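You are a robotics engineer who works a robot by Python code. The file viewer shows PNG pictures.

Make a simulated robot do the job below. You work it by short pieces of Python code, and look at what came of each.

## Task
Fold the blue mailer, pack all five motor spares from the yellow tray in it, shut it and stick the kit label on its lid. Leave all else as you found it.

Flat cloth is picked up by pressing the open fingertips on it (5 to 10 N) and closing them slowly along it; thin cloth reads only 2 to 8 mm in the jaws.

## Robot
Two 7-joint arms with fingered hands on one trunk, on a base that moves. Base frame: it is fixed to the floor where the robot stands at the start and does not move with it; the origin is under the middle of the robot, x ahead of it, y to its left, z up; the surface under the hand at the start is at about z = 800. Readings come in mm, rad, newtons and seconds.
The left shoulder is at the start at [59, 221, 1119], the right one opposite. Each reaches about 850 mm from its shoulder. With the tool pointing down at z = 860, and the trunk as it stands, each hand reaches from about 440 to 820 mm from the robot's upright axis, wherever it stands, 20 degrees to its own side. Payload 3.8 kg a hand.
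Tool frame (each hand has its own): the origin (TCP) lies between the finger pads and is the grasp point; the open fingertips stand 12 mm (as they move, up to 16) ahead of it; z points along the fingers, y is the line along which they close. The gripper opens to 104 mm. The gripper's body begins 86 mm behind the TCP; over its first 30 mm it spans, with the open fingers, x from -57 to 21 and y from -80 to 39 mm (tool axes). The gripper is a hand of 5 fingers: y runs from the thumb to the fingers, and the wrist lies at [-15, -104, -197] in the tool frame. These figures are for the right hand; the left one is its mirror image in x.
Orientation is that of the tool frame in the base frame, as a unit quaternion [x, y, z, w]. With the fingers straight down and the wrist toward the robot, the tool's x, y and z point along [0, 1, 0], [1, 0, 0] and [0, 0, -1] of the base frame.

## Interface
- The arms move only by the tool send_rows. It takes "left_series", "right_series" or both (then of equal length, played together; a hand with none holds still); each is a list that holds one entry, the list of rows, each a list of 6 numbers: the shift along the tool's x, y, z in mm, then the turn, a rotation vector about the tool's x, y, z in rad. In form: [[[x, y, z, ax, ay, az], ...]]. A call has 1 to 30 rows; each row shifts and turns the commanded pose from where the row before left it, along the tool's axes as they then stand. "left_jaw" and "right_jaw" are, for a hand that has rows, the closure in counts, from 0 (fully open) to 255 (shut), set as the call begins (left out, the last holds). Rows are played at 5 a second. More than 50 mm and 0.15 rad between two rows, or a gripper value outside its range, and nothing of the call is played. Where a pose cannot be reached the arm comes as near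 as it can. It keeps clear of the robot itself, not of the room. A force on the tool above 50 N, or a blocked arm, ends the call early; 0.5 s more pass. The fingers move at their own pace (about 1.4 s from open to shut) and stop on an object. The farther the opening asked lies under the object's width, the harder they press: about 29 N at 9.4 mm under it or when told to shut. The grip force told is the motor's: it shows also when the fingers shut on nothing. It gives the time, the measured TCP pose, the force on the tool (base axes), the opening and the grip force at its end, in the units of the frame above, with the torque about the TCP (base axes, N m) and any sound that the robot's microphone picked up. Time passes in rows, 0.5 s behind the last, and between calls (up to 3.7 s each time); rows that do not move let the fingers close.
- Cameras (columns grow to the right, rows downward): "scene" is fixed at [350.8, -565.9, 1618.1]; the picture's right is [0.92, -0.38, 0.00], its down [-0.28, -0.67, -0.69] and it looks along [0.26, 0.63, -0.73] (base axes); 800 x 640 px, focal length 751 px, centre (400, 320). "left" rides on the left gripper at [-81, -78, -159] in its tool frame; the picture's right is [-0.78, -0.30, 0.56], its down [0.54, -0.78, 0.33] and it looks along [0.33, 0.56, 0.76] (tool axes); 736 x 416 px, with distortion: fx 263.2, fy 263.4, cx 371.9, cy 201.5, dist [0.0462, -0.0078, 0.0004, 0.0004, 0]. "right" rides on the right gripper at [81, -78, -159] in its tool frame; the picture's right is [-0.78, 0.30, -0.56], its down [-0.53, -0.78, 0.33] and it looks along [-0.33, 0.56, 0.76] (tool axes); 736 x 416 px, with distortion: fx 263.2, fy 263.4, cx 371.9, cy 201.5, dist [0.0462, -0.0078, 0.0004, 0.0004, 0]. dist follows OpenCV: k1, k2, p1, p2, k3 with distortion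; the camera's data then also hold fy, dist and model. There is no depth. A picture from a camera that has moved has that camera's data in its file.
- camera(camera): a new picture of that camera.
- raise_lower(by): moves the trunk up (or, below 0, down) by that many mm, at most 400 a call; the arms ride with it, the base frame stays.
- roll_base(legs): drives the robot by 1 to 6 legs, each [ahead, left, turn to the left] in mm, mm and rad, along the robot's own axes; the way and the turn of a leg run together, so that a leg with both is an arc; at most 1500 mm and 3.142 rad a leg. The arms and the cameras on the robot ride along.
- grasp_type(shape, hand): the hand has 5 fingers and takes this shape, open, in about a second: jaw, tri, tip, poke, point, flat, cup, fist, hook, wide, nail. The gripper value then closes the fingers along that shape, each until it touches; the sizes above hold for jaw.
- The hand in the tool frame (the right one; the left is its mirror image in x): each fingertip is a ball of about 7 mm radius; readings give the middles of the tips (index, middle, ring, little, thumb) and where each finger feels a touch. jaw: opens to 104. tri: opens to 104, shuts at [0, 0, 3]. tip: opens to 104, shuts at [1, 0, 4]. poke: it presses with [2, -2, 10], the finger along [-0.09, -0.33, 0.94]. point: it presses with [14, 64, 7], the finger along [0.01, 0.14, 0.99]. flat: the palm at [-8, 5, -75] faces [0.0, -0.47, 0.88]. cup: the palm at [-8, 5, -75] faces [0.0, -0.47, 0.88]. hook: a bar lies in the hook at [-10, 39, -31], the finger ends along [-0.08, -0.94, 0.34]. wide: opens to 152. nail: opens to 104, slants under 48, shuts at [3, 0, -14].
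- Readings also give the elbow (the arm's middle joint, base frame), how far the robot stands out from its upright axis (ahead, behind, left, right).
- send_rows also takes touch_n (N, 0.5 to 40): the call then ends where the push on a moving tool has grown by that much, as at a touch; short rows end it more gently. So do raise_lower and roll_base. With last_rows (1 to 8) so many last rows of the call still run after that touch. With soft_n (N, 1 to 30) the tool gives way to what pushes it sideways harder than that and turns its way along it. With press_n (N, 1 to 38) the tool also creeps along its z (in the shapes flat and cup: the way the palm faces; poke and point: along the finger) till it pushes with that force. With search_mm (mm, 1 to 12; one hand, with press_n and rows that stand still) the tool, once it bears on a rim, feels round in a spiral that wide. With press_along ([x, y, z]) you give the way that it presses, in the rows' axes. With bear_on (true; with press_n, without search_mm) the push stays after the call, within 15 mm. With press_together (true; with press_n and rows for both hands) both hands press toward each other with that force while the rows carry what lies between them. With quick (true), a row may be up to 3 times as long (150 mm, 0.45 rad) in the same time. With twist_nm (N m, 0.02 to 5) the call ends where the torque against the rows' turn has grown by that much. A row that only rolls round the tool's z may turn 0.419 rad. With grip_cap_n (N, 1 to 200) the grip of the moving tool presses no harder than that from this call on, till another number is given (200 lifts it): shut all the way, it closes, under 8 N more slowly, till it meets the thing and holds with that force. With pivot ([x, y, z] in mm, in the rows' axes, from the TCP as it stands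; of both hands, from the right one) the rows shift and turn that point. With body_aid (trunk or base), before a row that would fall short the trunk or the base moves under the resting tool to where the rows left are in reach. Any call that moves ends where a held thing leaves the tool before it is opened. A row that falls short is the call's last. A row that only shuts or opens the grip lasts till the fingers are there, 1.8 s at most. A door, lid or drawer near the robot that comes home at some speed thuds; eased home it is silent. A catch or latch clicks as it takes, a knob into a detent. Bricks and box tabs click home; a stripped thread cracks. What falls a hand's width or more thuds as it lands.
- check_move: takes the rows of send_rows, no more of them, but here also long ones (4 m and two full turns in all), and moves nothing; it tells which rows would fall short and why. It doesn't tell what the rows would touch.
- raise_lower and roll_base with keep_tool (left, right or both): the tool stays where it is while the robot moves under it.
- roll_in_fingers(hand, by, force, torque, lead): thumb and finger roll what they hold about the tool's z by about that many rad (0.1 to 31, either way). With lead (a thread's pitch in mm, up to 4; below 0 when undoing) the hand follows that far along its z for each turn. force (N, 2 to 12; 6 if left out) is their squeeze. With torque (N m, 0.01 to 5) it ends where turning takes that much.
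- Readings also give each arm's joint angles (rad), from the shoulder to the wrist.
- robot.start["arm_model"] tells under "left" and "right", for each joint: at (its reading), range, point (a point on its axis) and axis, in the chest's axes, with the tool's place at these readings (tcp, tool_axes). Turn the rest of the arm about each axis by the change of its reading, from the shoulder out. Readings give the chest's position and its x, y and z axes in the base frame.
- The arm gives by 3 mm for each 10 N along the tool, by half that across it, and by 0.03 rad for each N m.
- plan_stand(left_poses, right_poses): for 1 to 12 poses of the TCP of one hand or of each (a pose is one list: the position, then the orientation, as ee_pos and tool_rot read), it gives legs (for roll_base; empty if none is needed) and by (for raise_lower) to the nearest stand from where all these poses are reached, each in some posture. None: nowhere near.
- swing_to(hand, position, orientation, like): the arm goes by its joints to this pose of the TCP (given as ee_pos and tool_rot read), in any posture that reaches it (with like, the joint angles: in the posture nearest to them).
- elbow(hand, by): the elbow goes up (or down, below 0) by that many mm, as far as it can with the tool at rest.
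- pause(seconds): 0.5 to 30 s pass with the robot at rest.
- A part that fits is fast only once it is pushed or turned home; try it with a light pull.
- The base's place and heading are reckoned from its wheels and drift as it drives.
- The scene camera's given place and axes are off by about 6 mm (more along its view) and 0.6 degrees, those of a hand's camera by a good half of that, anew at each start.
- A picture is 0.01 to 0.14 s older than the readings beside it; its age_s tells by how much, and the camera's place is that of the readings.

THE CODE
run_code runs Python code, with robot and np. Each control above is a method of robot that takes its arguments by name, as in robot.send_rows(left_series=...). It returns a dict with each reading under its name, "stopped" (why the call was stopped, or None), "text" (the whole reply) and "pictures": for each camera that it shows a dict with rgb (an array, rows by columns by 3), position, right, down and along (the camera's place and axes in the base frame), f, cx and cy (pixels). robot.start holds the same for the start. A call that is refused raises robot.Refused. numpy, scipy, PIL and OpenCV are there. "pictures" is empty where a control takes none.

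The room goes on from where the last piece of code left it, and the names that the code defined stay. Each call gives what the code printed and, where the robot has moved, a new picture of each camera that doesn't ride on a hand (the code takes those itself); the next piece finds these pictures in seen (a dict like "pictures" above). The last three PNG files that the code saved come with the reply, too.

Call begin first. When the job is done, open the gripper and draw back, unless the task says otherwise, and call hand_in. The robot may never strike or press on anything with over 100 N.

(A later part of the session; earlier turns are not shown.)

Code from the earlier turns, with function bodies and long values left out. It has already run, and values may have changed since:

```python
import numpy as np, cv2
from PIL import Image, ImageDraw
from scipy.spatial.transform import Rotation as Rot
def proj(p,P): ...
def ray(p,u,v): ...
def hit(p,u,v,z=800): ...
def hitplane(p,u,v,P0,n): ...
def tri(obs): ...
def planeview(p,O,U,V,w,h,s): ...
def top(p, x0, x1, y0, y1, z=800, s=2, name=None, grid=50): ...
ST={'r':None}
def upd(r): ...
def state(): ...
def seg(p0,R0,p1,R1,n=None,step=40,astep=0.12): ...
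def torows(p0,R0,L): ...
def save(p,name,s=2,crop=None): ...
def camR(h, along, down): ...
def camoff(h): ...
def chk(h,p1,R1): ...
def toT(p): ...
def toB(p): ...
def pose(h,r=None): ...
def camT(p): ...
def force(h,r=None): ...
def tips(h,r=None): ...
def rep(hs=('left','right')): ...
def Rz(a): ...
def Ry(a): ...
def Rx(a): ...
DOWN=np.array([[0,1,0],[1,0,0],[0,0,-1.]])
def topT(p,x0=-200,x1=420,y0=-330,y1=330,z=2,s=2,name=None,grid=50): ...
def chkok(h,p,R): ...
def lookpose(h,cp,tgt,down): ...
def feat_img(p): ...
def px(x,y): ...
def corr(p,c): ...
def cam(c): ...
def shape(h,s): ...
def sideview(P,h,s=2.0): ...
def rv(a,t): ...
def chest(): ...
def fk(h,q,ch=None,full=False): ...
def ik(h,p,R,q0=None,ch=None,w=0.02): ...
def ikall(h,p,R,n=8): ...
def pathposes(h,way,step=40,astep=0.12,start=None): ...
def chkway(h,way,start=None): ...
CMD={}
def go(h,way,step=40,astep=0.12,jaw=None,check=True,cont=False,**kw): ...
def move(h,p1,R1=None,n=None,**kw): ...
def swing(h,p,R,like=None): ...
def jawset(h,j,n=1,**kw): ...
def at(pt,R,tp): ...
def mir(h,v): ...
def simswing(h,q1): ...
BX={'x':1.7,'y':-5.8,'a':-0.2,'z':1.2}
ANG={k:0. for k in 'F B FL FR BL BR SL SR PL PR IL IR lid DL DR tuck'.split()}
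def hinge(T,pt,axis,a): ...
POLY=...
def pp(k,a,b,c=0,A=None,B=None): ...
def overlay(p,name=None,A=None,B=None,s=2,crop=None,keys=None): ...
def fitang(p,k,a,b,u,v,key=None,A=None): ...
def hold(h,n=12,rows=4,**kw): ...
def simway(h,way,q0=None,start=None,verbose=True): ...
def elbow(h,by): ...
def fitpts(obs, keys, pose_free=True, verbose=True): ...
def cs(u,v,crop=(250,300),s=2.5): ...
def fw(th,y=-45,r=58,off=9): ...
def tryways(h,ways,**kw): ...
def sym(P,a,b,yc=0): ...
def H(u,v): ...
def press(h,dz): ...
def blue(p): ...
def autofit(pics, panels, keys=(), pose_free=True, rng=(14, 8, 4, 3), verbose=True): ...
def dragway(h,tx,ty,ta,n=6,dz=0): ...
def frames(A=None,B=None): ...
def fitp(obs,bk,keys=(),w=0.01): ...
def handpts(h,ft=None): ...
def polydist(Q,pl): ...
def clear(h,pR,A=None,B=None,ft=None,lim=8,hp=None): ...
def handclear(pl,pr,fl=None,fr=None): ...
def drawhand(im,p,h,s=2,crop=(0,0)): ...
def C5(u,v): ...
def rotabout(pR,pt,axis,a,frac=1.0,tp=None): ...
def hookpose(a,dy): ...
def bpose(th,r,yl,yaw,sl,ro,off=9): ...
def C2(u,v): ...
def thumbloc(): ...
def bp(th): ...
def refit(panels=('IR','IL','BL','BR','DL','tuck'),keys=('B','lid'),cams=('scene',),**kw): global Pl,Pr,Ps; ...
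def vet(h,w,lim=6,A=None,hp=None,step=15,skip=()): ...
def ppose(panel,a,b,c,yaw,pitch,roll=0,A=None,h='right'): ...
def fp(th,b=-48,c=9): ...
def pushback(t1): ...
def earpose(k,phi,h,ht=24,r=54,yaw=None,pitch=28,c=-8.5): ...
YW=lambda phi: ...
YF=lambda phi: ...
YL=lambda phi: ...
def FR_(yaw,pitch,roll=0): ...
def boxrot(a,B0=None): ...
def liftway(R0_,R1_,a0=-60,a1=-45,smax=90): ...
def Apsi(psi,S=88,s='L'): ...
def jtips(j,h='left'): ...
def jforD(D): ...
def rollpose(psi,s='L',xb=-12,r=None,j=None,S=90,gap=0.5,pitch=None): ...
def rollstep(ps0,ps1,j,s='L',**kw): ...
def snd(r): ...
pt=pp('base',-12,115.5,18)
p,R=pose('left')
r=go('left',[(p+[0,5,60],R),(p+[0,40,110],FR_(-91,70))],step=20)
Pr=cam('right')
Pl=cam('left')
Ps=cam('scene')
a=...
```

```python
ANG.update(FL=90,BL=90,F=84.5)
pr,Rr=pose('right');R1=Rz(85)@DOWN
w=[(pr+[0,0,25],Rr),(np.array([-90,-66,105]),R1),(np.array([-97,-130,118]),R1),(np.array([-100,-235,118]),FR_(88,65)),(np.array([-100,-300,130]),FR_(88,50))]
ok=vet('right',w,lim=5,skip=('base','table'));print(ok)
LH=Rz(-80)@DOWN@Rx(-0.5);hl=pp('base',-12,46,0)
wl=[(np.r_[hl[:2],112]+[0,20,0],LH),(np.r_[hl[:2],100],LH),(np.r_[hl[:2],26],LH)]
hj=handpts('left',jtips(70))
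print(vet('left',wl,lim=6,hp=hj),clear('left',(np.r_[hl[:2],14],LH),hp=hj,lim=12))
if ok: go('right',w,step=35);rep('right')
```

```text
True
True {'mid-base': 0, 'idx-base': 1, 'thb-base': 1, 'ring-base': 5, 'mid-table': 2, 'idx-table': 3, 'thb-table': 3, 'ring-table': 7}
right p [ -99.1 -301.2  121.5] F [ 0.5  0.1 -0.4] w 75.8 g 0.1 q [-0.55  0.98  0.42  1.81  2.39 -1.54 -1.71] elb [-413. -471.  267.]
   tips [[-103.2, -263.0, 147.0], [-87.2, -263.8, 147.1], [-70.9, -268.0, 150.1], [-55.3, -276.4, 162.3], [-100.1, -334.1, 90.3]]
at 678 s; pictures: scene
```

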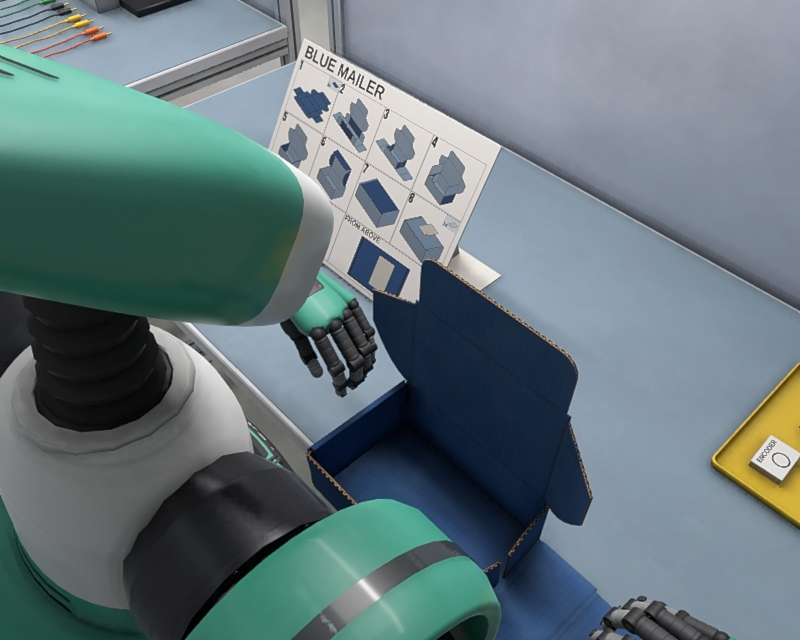

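```python
go('left',wl,step=30,jaw=70)
go('left',[(np.r_[hl[:2],10],LH)],step=4,touch_n=3);p,R=pose('left');print(p)
go('left',[(np.r_[hl[:2],min(p[2],15)-10],LH)],step=3,check=False);rep('left')
shape('right','point')
PTR=np.array(ST['r']['right_fingertips'][0]);hpR=handpts('right');print(PTR)
Pr=cam('right');Pl=cam('left');Ps=cam('scene')
autofit([Ps,Pl,Pr],['IR','SR','DR','tuck','F'],['B','F','DR'],rng=(8,4,3))
overlay(Pr,'r.png');overlay(Pl,'l.png')
for yaw in(90,70,50,30):
  for pitch in(20,35,50):
    out=[]
    for d in(40,-14):
        pR=at(pp('DR',75,-52,8.5,A={'DR':d}),FR_(yaw,pitch),PTR);out.append((clear('right',pR,A={'DR':min(d,32)},lim=5,hp=hpR),np.round(ik('right',*pR)[1:],2),handclear(pose('left'),pR)))
    print(yaw,pitch,out)
```

```text
STOP left stopped in row 5 (left hand): the force on the tool changed by as much as was asked; the commanded pose now lies on the row's line, as far along as the tool got
[-81.87532859  32.54966311  14.2       ]
left p [-81.7  30.8  13.5] F [-1.9 -0.6 22.7] w 70.9 g 1.0 q [ 0.09  0.61 -0.61  2.21  0.86 -1.24 -0.58] elb [-309.  371.  160.]
   tips [[-80.4, -9.5, 9.6], [-63.3, -9.6, 11.0], [-46.9, -8.7, 14.3], [-31.1, -8.4, 27.6], [-90.1, 76.4, 11.0]]
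    None {'left_touch': [[-10.1, 44.2, 10.7], [8.3, 43.1, 10.5], None, None, [-3.9, -53.8, 10.6]]}
[13.3 64.7 -0.8]
{'x': -68.8, 'y': -14.6, 'a': -0.4, 'z': 1.2, 'p': 0.0, 'r': 0.0} {'B': 89.4, 'F': 84.0, 'DR': 31.6} n [141, 140, 165] med 0.92
90 20 [({'idx-DR': -9}, array([0.07, 0.3 ]), 155), ({'idx-DR': 0}, array([0.09, 0.23]), 182)]
90 35 [({'idx-DR': -9}, array([0.05, 0.43]), 155), ({'idx-DR': 0}, array([0.06, 0.37]), 182)]
90 50 [({'idx-DR': -10}, array([0.04, 0.54]), 155), ({'idx-DR': 0}, array([0.04, 0.49]), 182)]
70 20 [({'idx-DR': -2}, array([0.04, 0.51]), 155), ({'idx-DR': 0}, array([0.05, 0.48]), 182)]
70 35 [({'idx-DR': -1}, array([0.03, 0.62]), 155), ({'idx-DR': 0}, array([0.03, 0.6 ]), 182)]
70 50 [({'idx-DR': -2}, array([0.01, 0.48]), 155), ({'idx-DR': 0}, array([0.02, 0.64]), 182)]
50 20 [({}, array([0.04, 0.49]), 155), ({'idx-DR': 0}, array([0.04, 0.52]), 181)]
50 35 [({}, array([0.04, 0.4 ]), 155), ({'idx-DR': 0}, array([0.02, 0.52]), 182)]
50 50 [({}, array([0.08, 0.21]), 155), ({'idx-DR': 0}, array([0.04, 0.35]), 182)]
30 20 [({}, array([0.08, 0.33]), 149), ({'idx-DR': 0}, array([0.06, 0.37]), 168)]
30 35 [({}, array([0.1 , 0.21]), 155), ({'idx-DR': 0}, array([0.06, 0.3 ]), 176)]
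30 50 [({}, array([3.39, 0.01]), 155), ({'idx-DR': 0}, array([0.12, 0.1 ]), 182)]
at 686 s; pictures: scene, r.png, l.png
```

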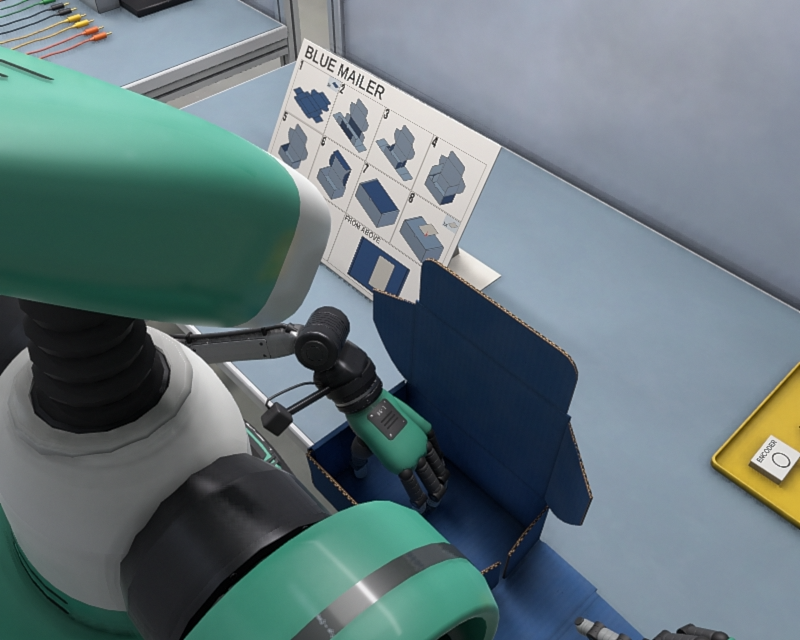

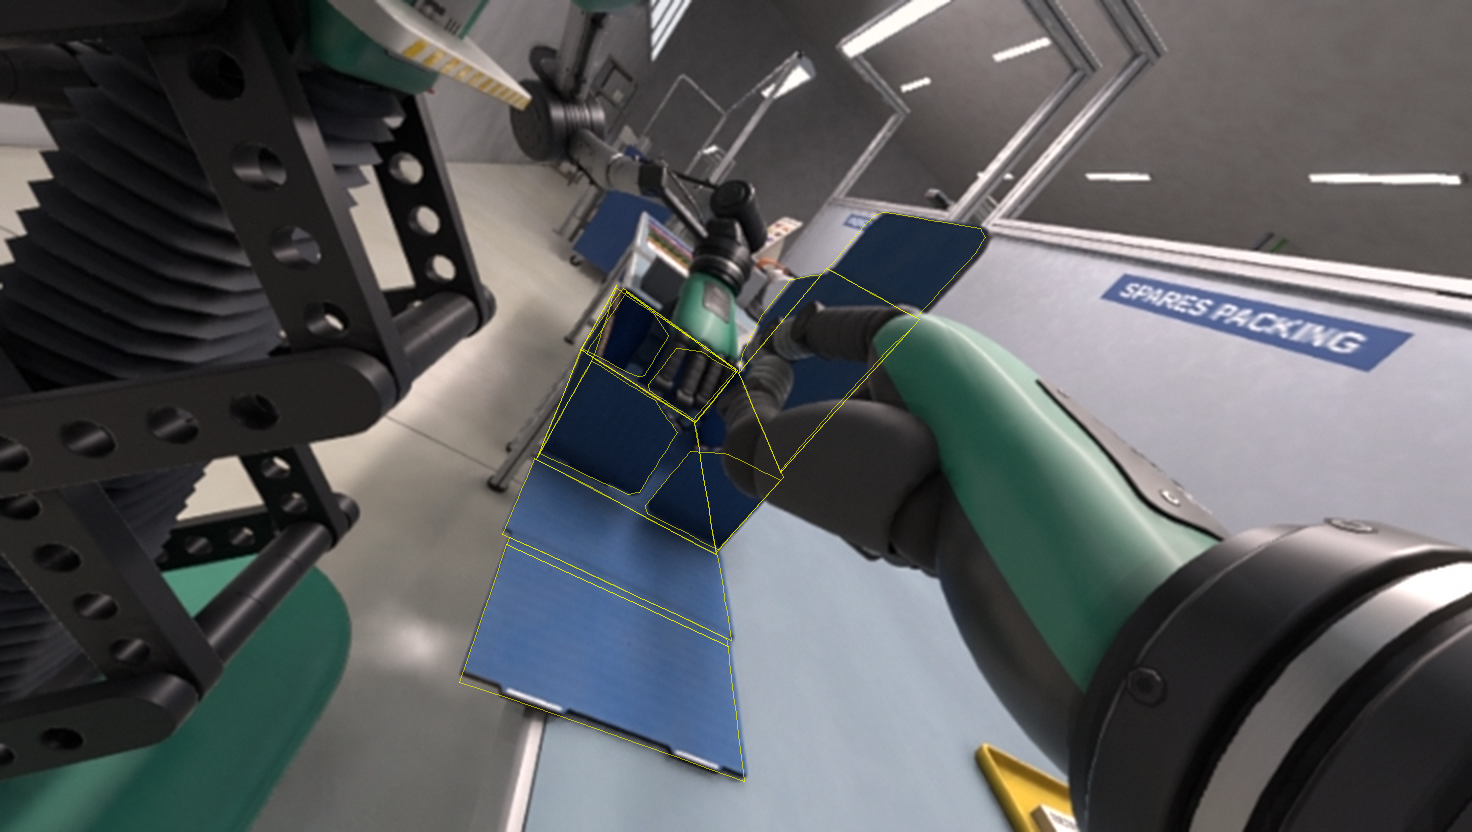

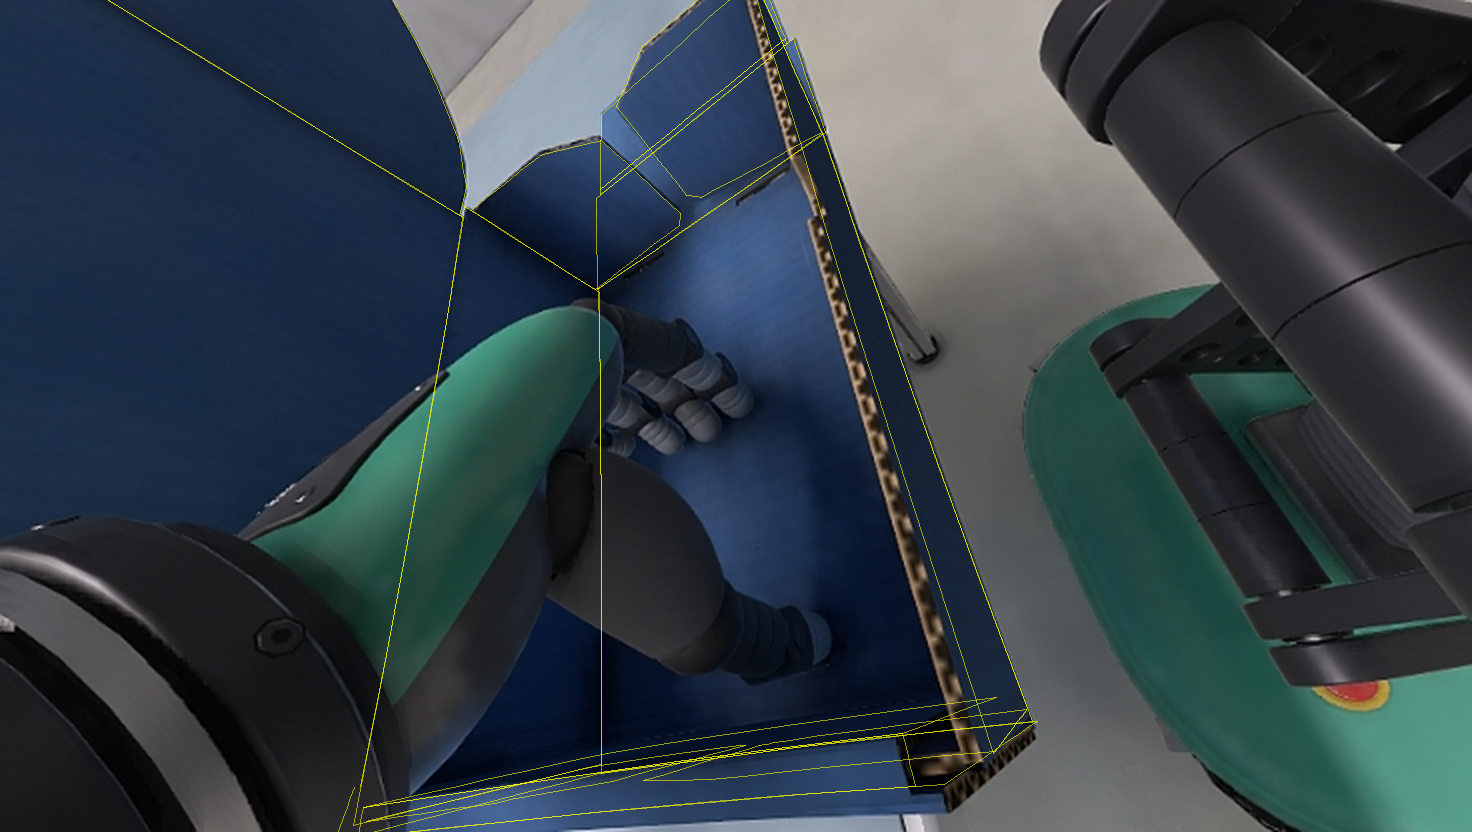

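```python
R=FR_(52,30)
dp=lambda d,c=8.5,A={}:at(pp('DR',68,-54,c,A={'DR':d,**A}),R,PTR)
w=[(dp(32,50)[0]+[-10,-50,0],R),dp(32,45),dp(32,14)]
ok=vet('right',w,lim=4,hp=hpR);print(ok)
if ok:
    go('right',w,step=30);go('right',[dp(d) for d in range(28,-17,-6)],step=8,cont=True);rep('right')
    Pr=cam('right');Pl=cam('left');Ps=cam('scene');ANG.update(DR=5,B=86,lid=-3)
    autofit([Ps,Pl,Pr],['DR','DL','tuck'],['B','lid','DR'],pose_free=False,rng=(20,14,8,4,3))
    overlay(Pr,'r.png');overlay(Pl,'l.png');overlay(Ps,'s.png',crop=(250,200,750,640))
```

```text
True
right p [   4.7 -210.6   94.2] F [-1.1  0.5  0.1] w 0.0 g 0.0 q [-0.41  0.48  0.21  1.87  2.33 -0.99 -1.8 ] elb [-442. -364.  168.]
   tips [[13.6, -177.8, 149.2], [-21.3, -258.6, 116.5], [-12.2, -272.9, 117.1], [-5.2, -282.9, 119.2], [-14.5, -205.4, 134.6]]
    None {'left_touch': [None, [8.0, 42.3, 11.4], None, None, [-5.5, -53.2, 10.2]], 'right_touch': [[9.0, 66.9, 3.5], None, None, None, None]}
{'x': -68.8, 'y': -14.6, 'a': -0.8, 'z': 1.2, 'p': 0.0, 'r': 0.0} {'B': 84.1, 'lid': -3.2, 'DR': 5.3} n [115, 14, 112] med 0.5
at 691 s; pictures: scene, r.png, l.png, s.png
```

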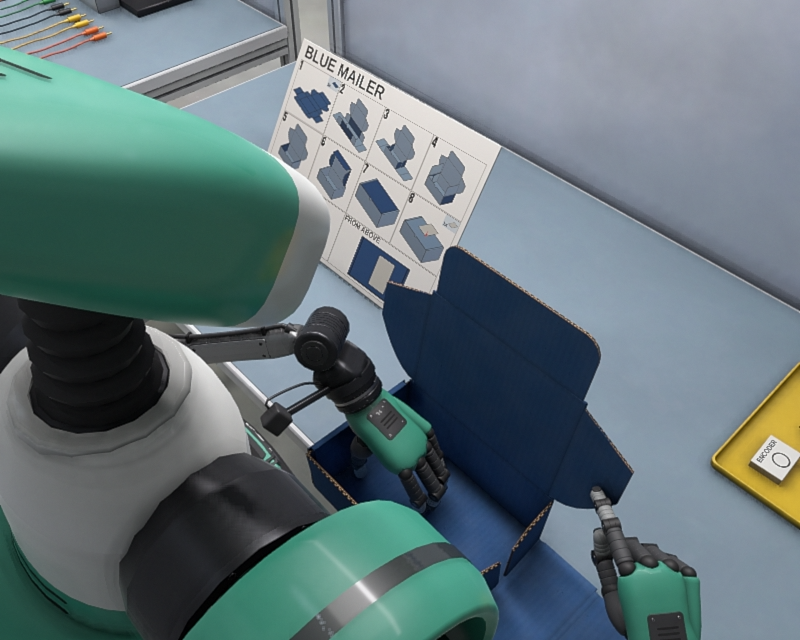

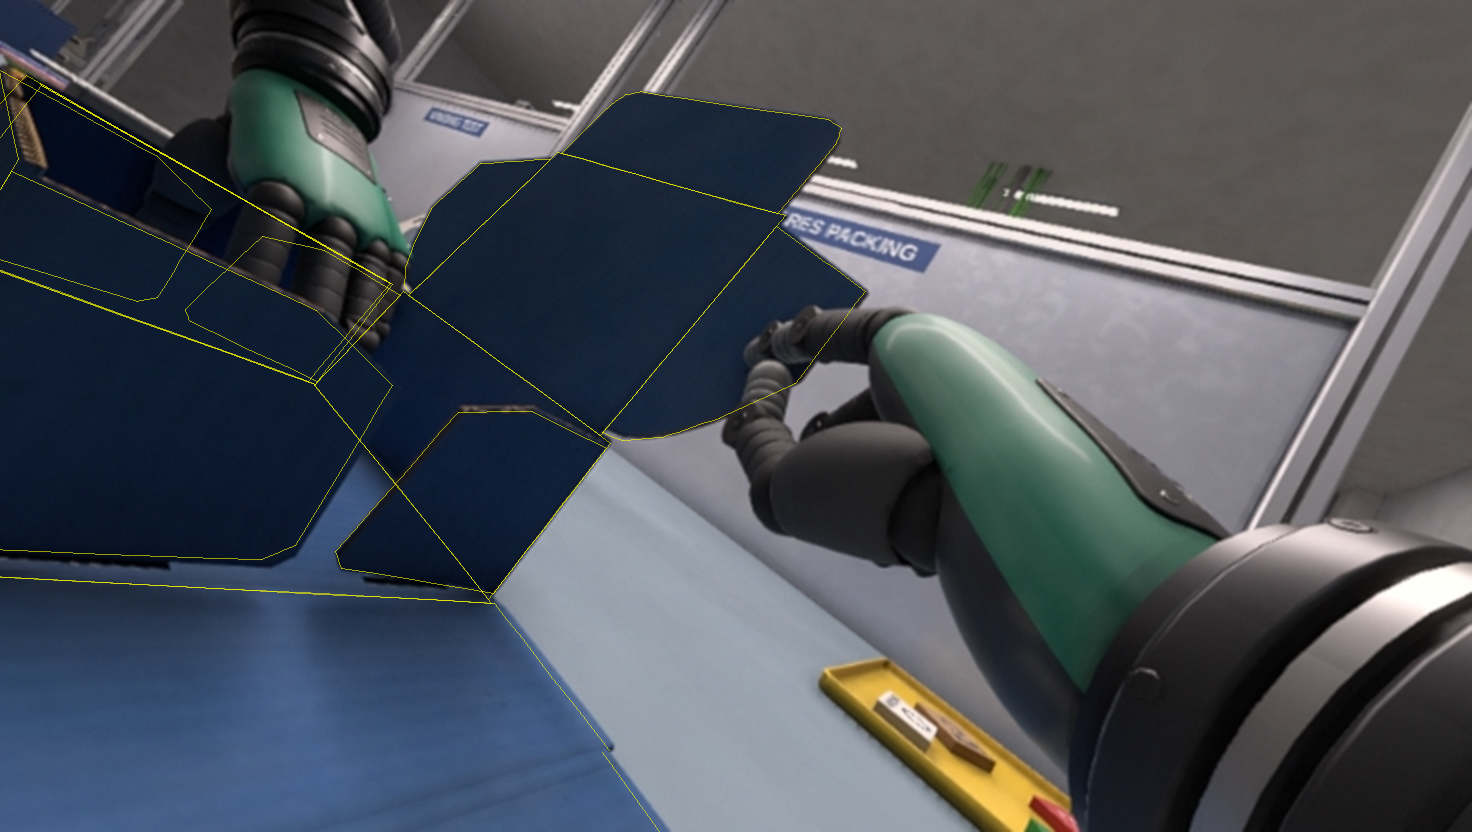

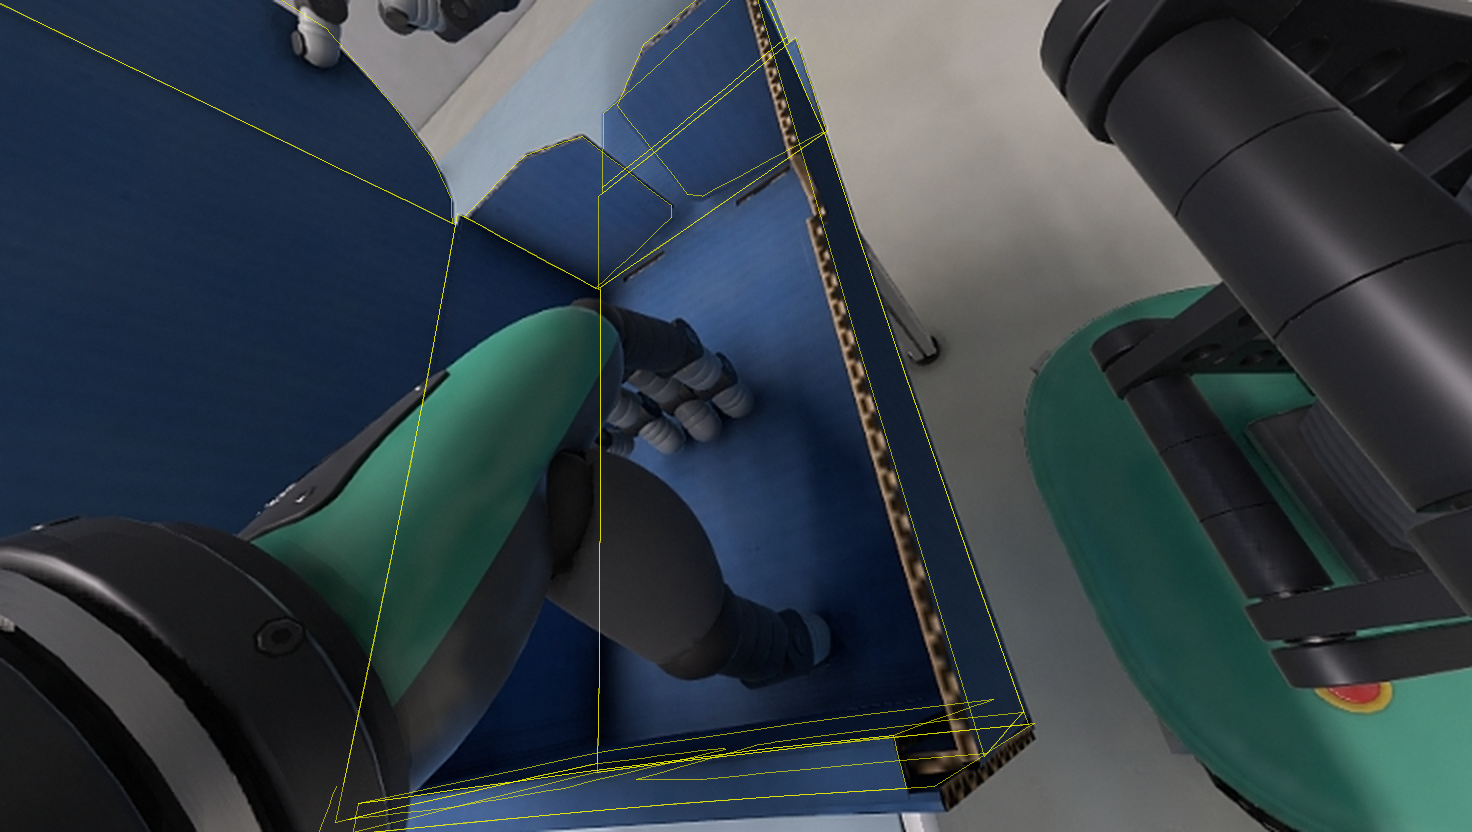

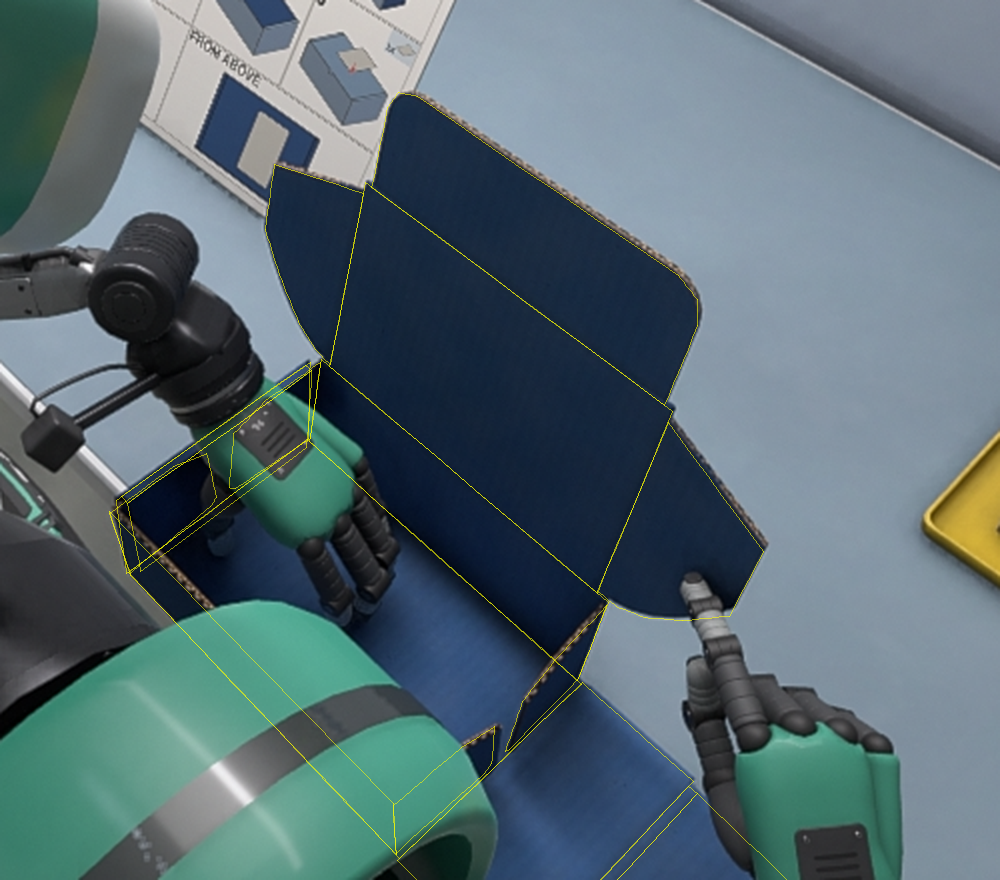

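```python
p,R=CMD['right']
go('right',[(p+[9,0,-1],R),(p+[-45,-5,0],R),(p+[-75,-60,-20],R)],step=12,cont=True)
Pr=cam('right');Pl=cam('left');Ps=cam('scene');ANG.update(DR=8,B=85,lid=-1)
autofit([Ps,Pl,Pr],['DR','DL','tuck'],['B','lid','DR'],pose_free=False,rng=(20,14,8,4,3))
overlay(Pr,'r.png');overlay(Ps,'s.png',crop=(250,200,750,640))
Ti=np.linalg.inv(frames()['base'])
print([(Ti@np.r_[pp('DR',a,b,1.25),1])[:3].round(1).tolist() for a,b in POLY['DR']])
```

```text
{'x': -68.8, 'y': -14.6, 'a': -0.8, 'z': 1.2, 'p': 0.0, 'r': 0.0} {'B': 84.0, 'lid': -0.5, 'DR': 8.4} n [119, 15, 102] med 0.58
[[84.2, -109.8, 83.2], [82.5, -123.7, 85.9], [81.1, -141.5, 97.1], [80.6, -160.3, 117.3], [80.9, -181.1, 146.5], [86.9, -181.1, 199.1], [100.1, -109.8, 222.8]]
at 694 s; pictures: scene, r.png, s.png
```

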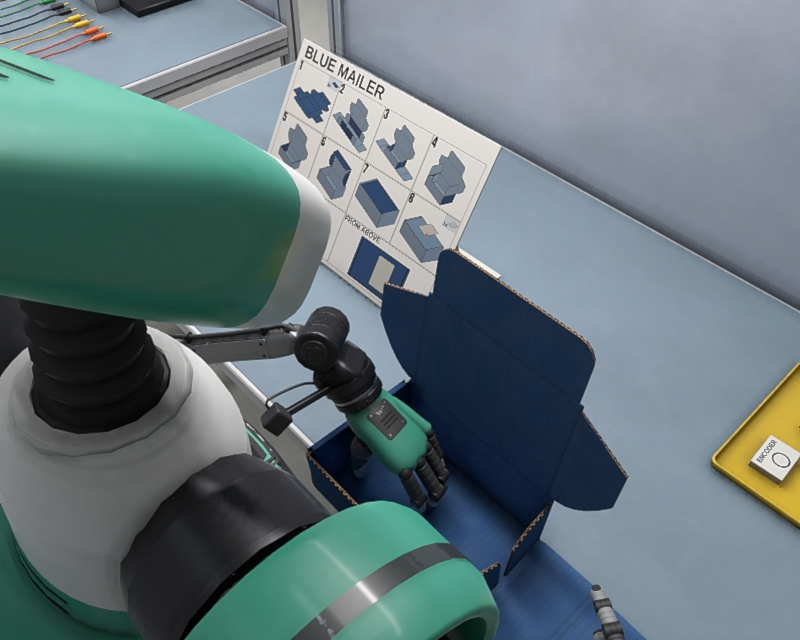

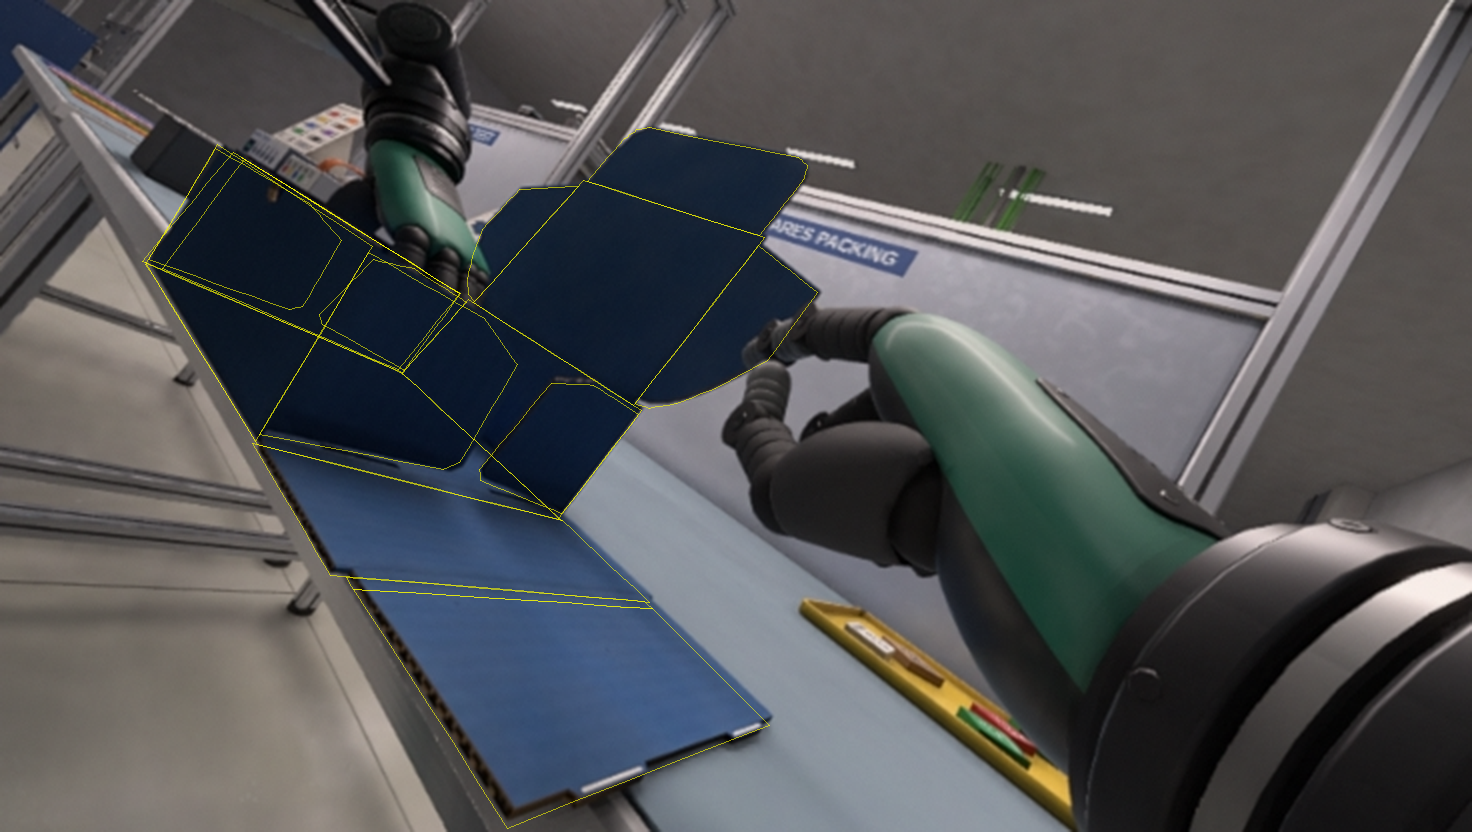

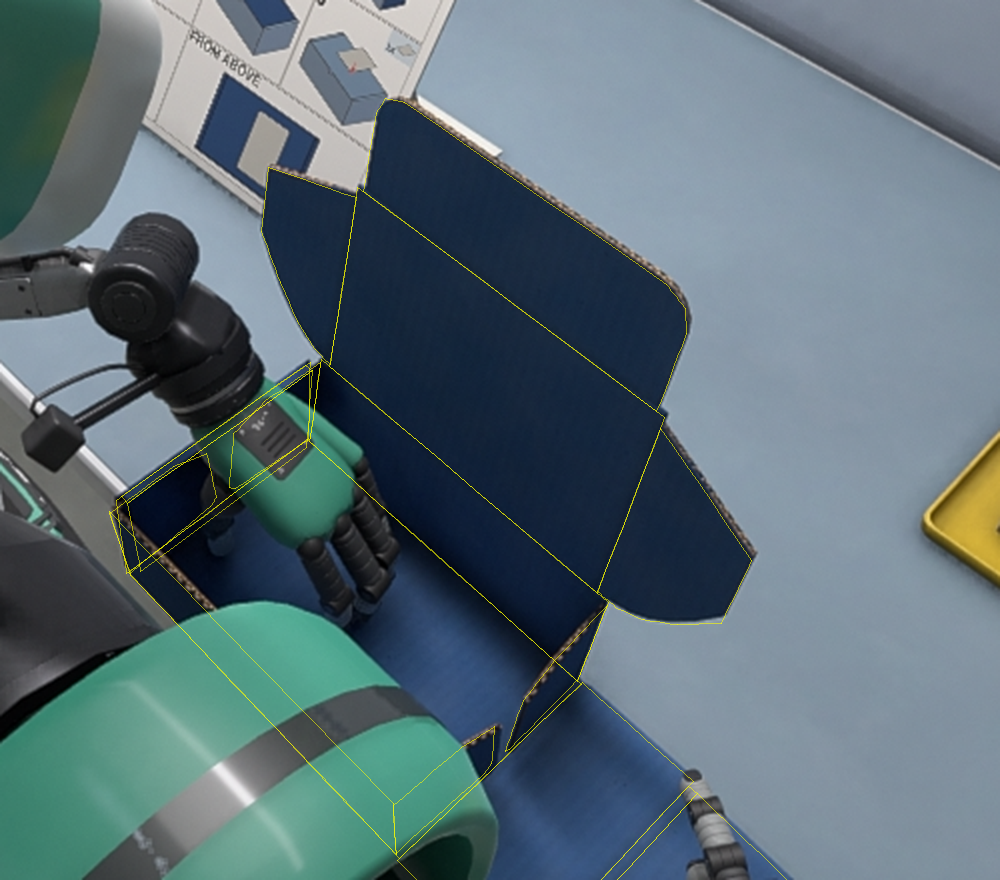

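```python
def liftwayR(R0_,R1_,a0=-60,a1=-45,smax=90):
    out=[]
    for s in list(np.arange(0,smax+0.1,6)):
        t=np.clip((s-20)/60,0,1);R=R0_@Rot.from_rotvec(t*Rot.from_matrix(R0_.T@R1_).as_rotvec()).as_matrix()
        out.append(at(pp('IR',a0+(a1-a0)*t,-62,-8.5,A={'SR':s}),R,PTR))
    return out
PTR=np.array(ST['r']['right_fingertips'][0]);hpR=handpts('right')
R=FR_(55,22,15);t0=pp('IR',-58,-62,-12)
w=[at([-110,-310,100],FR_(60,28,5),PTR),at(t0+[-32,-32,50],R,PTR),at(t0+[-32,-32,-2],R,PTR),at(t0,R,PTR)]
lw=liftwayR(R,FR_(85,30,0),a0=-58)
ok=vet('right',w,lim=1,hp=hpR);ok2=chkway('right',w+lw[::2]);print(ok,ok2,clear('right',w[-1],lim=15))
print([clear('right',x,A={'SR':6*i},lim=3,hp=hpR) for i,x in enumerate(lw)][::2])
if ok2[0]:
    go('right',w[:3],step=35);rep()
    Pr=cam('right');overlay(Pr,'r.png')
```

```text
True (True, 'every row is in reach') {'idx-IR': 1, 'idx-table': 11, 'lit-table': 14}
[{'idx-IR': -2}, {'idx-IR': 0}, {'idx-IR': 0}, {'idx-IR': 0}, {'idx-IR': 0}, {'idx-IR': 0}, {'idx-IR': 0}, {'idx-IR': 0}]
left p [-80.4  30.7  14.1] F [-0.6  0.2 23.3] w 72.7 g 0.3 q [ 0.09  0.61 -0.61  2.21  0.85 -1.24 -0.57] elb [-313.  371.  160.]
   tips [[-78.6, -13.7, 10.1], [-61.8, -7.6, 11.7], [-45.5, -8.6, 15.1], [-29.8, -8.3, 28.4], [-90.1, 78.2, 10.3]]
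right p [-176.9 -334.6  -72.5] F [ 0.1 -0.5 -1. ] w 96.3 g 0.0 q [-0.38  0.38  0.39  0.93  2.46 -1.8  -2.12] elb [-438. -342.  155.]
   tips [[-161.9, -317.3, -13.1], [-204.2, -385.3, -60.3], [-196.2, -399.7, -64.2], [-189.8, -410.3, -65.5], [-191.8, -339.1, -30.3]]
    None {'left_touch': [None, [8.5, 41.4, 10.5], None, None, [-5.3, -54.1, 9.9]]}
at 696 s; pictures: scene, r.png
```

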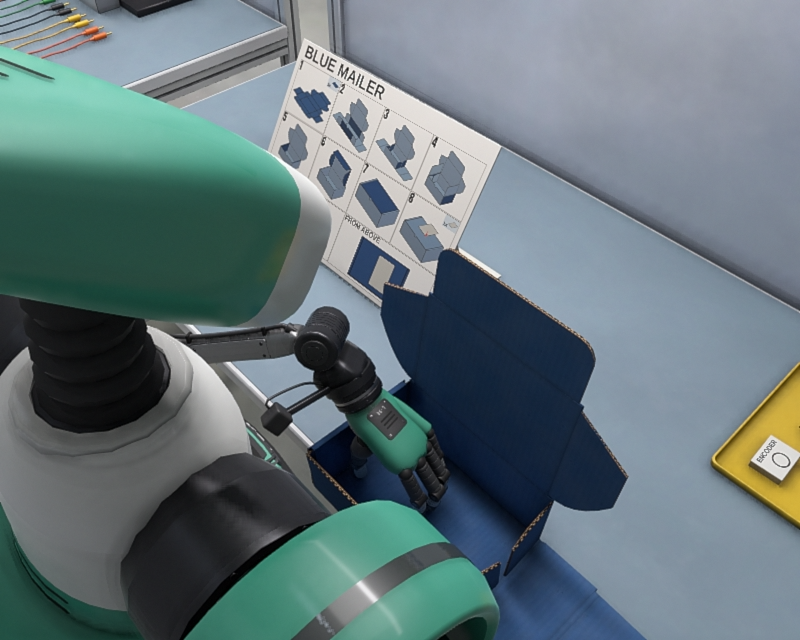

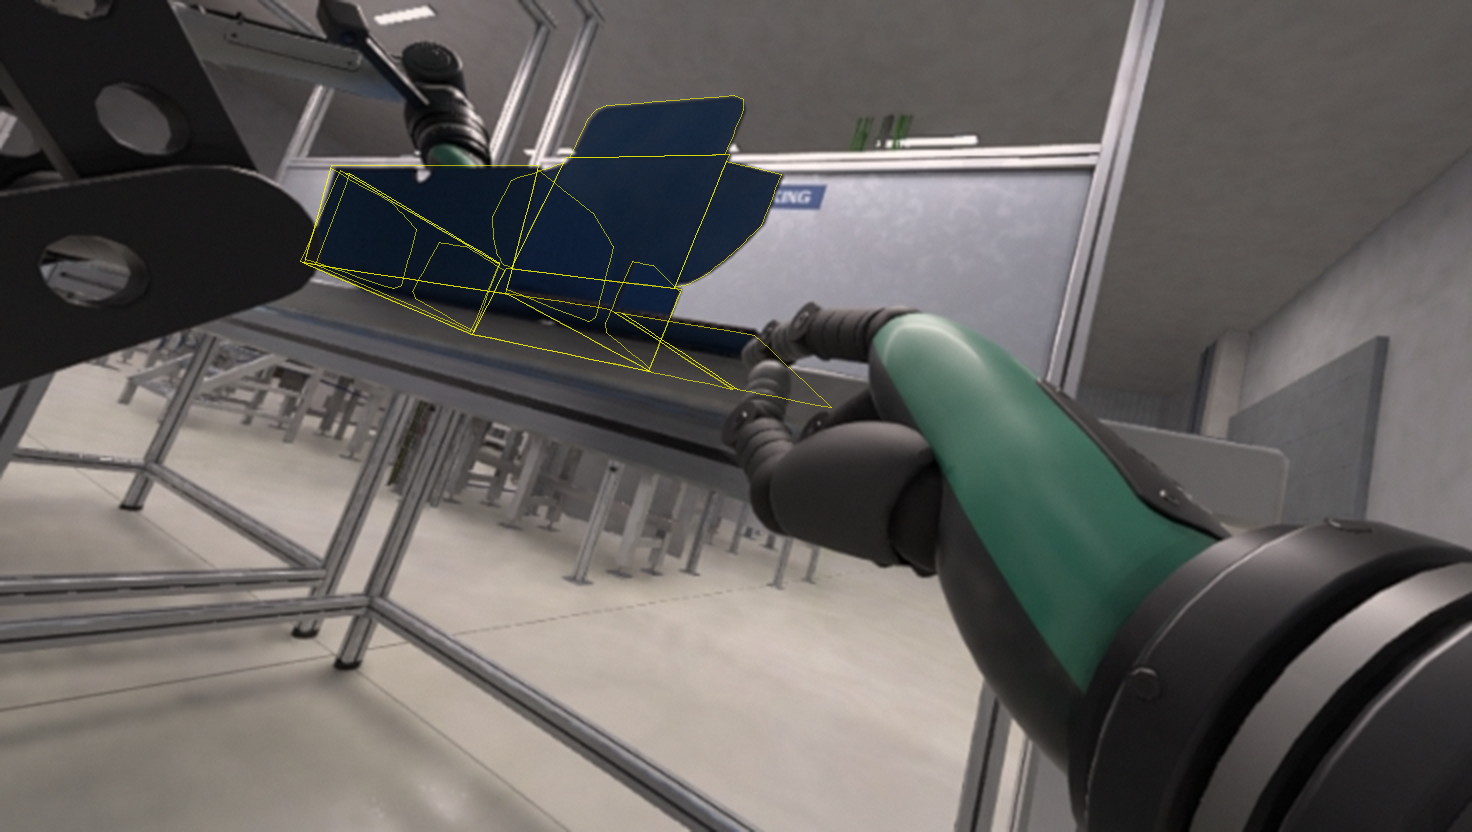

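```python
go('right',[w[3]],step=10,cont=True)
go('right',lw[:9],step=12,cont=True);rep('right')
Pr=cam('right');overlay(Pr,'r0.png',A={'SR':46,'PR':3,'IR':3})
if ST['r'].get('right_touch'):
    go('right',lw[9:],step=12,cont=True);rep('right')
    ANG.update(SR=80,PR=11,IR=11)
    Pl=cam('left');overlay(Pl,'l.png');Ps=cam('scene');overlay(Ps,'s.png',crop=(250,200,750,640))
```

```text
right p [-128.4 -268.    49.1] F [ 0.3 -0.1 -0.2] w 0.0 g 0.0 q [-0.56  0.45  0.38  1.62  2.43 -1.56 -1.86] elb [-476. -359.  184.]
   tips [[-124.4, -241.3, 107.3], [-141.0, -323.2, 65.4], [-129.0, -334.9, 63.7], [-119.7, -343.2, 64.0], [-145.2, -272.7, 90.6]]
    None {'left_touch': [None, [8.0, 42.0, 10.8], None, None, [-5.1, -53.8, 10.1]], 'right_touch': [[17.4, 69.3, 4.5], None, None, None, None]}
right p [-104.5 -175.8   97.2] F [-0.2 -1.2 -0.1] w 96.2 g 0.1 q [-0.39  0.57  0.16  1.85  2.3  -1.5  -1.73] elb [-429. -384.  177.]
   tips [[-115.4, -143.8, 151.5], [-100.2, -230.2, 119.4], [-84.9, -237.3, 120.0], [-73.5, -241.8, 122.1], [-123.4, -181.9, 137.6]]
    None {'left_touch': [None, [7.6, 42.2, 10.7], None, None, [-4.8, -54.0, 10.3]], 'right_touch': [[18.1, 67.8, 5.0], None, None, None, None]}
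at 704 s; pictures: scene, r0.png, l.png, s.png
```

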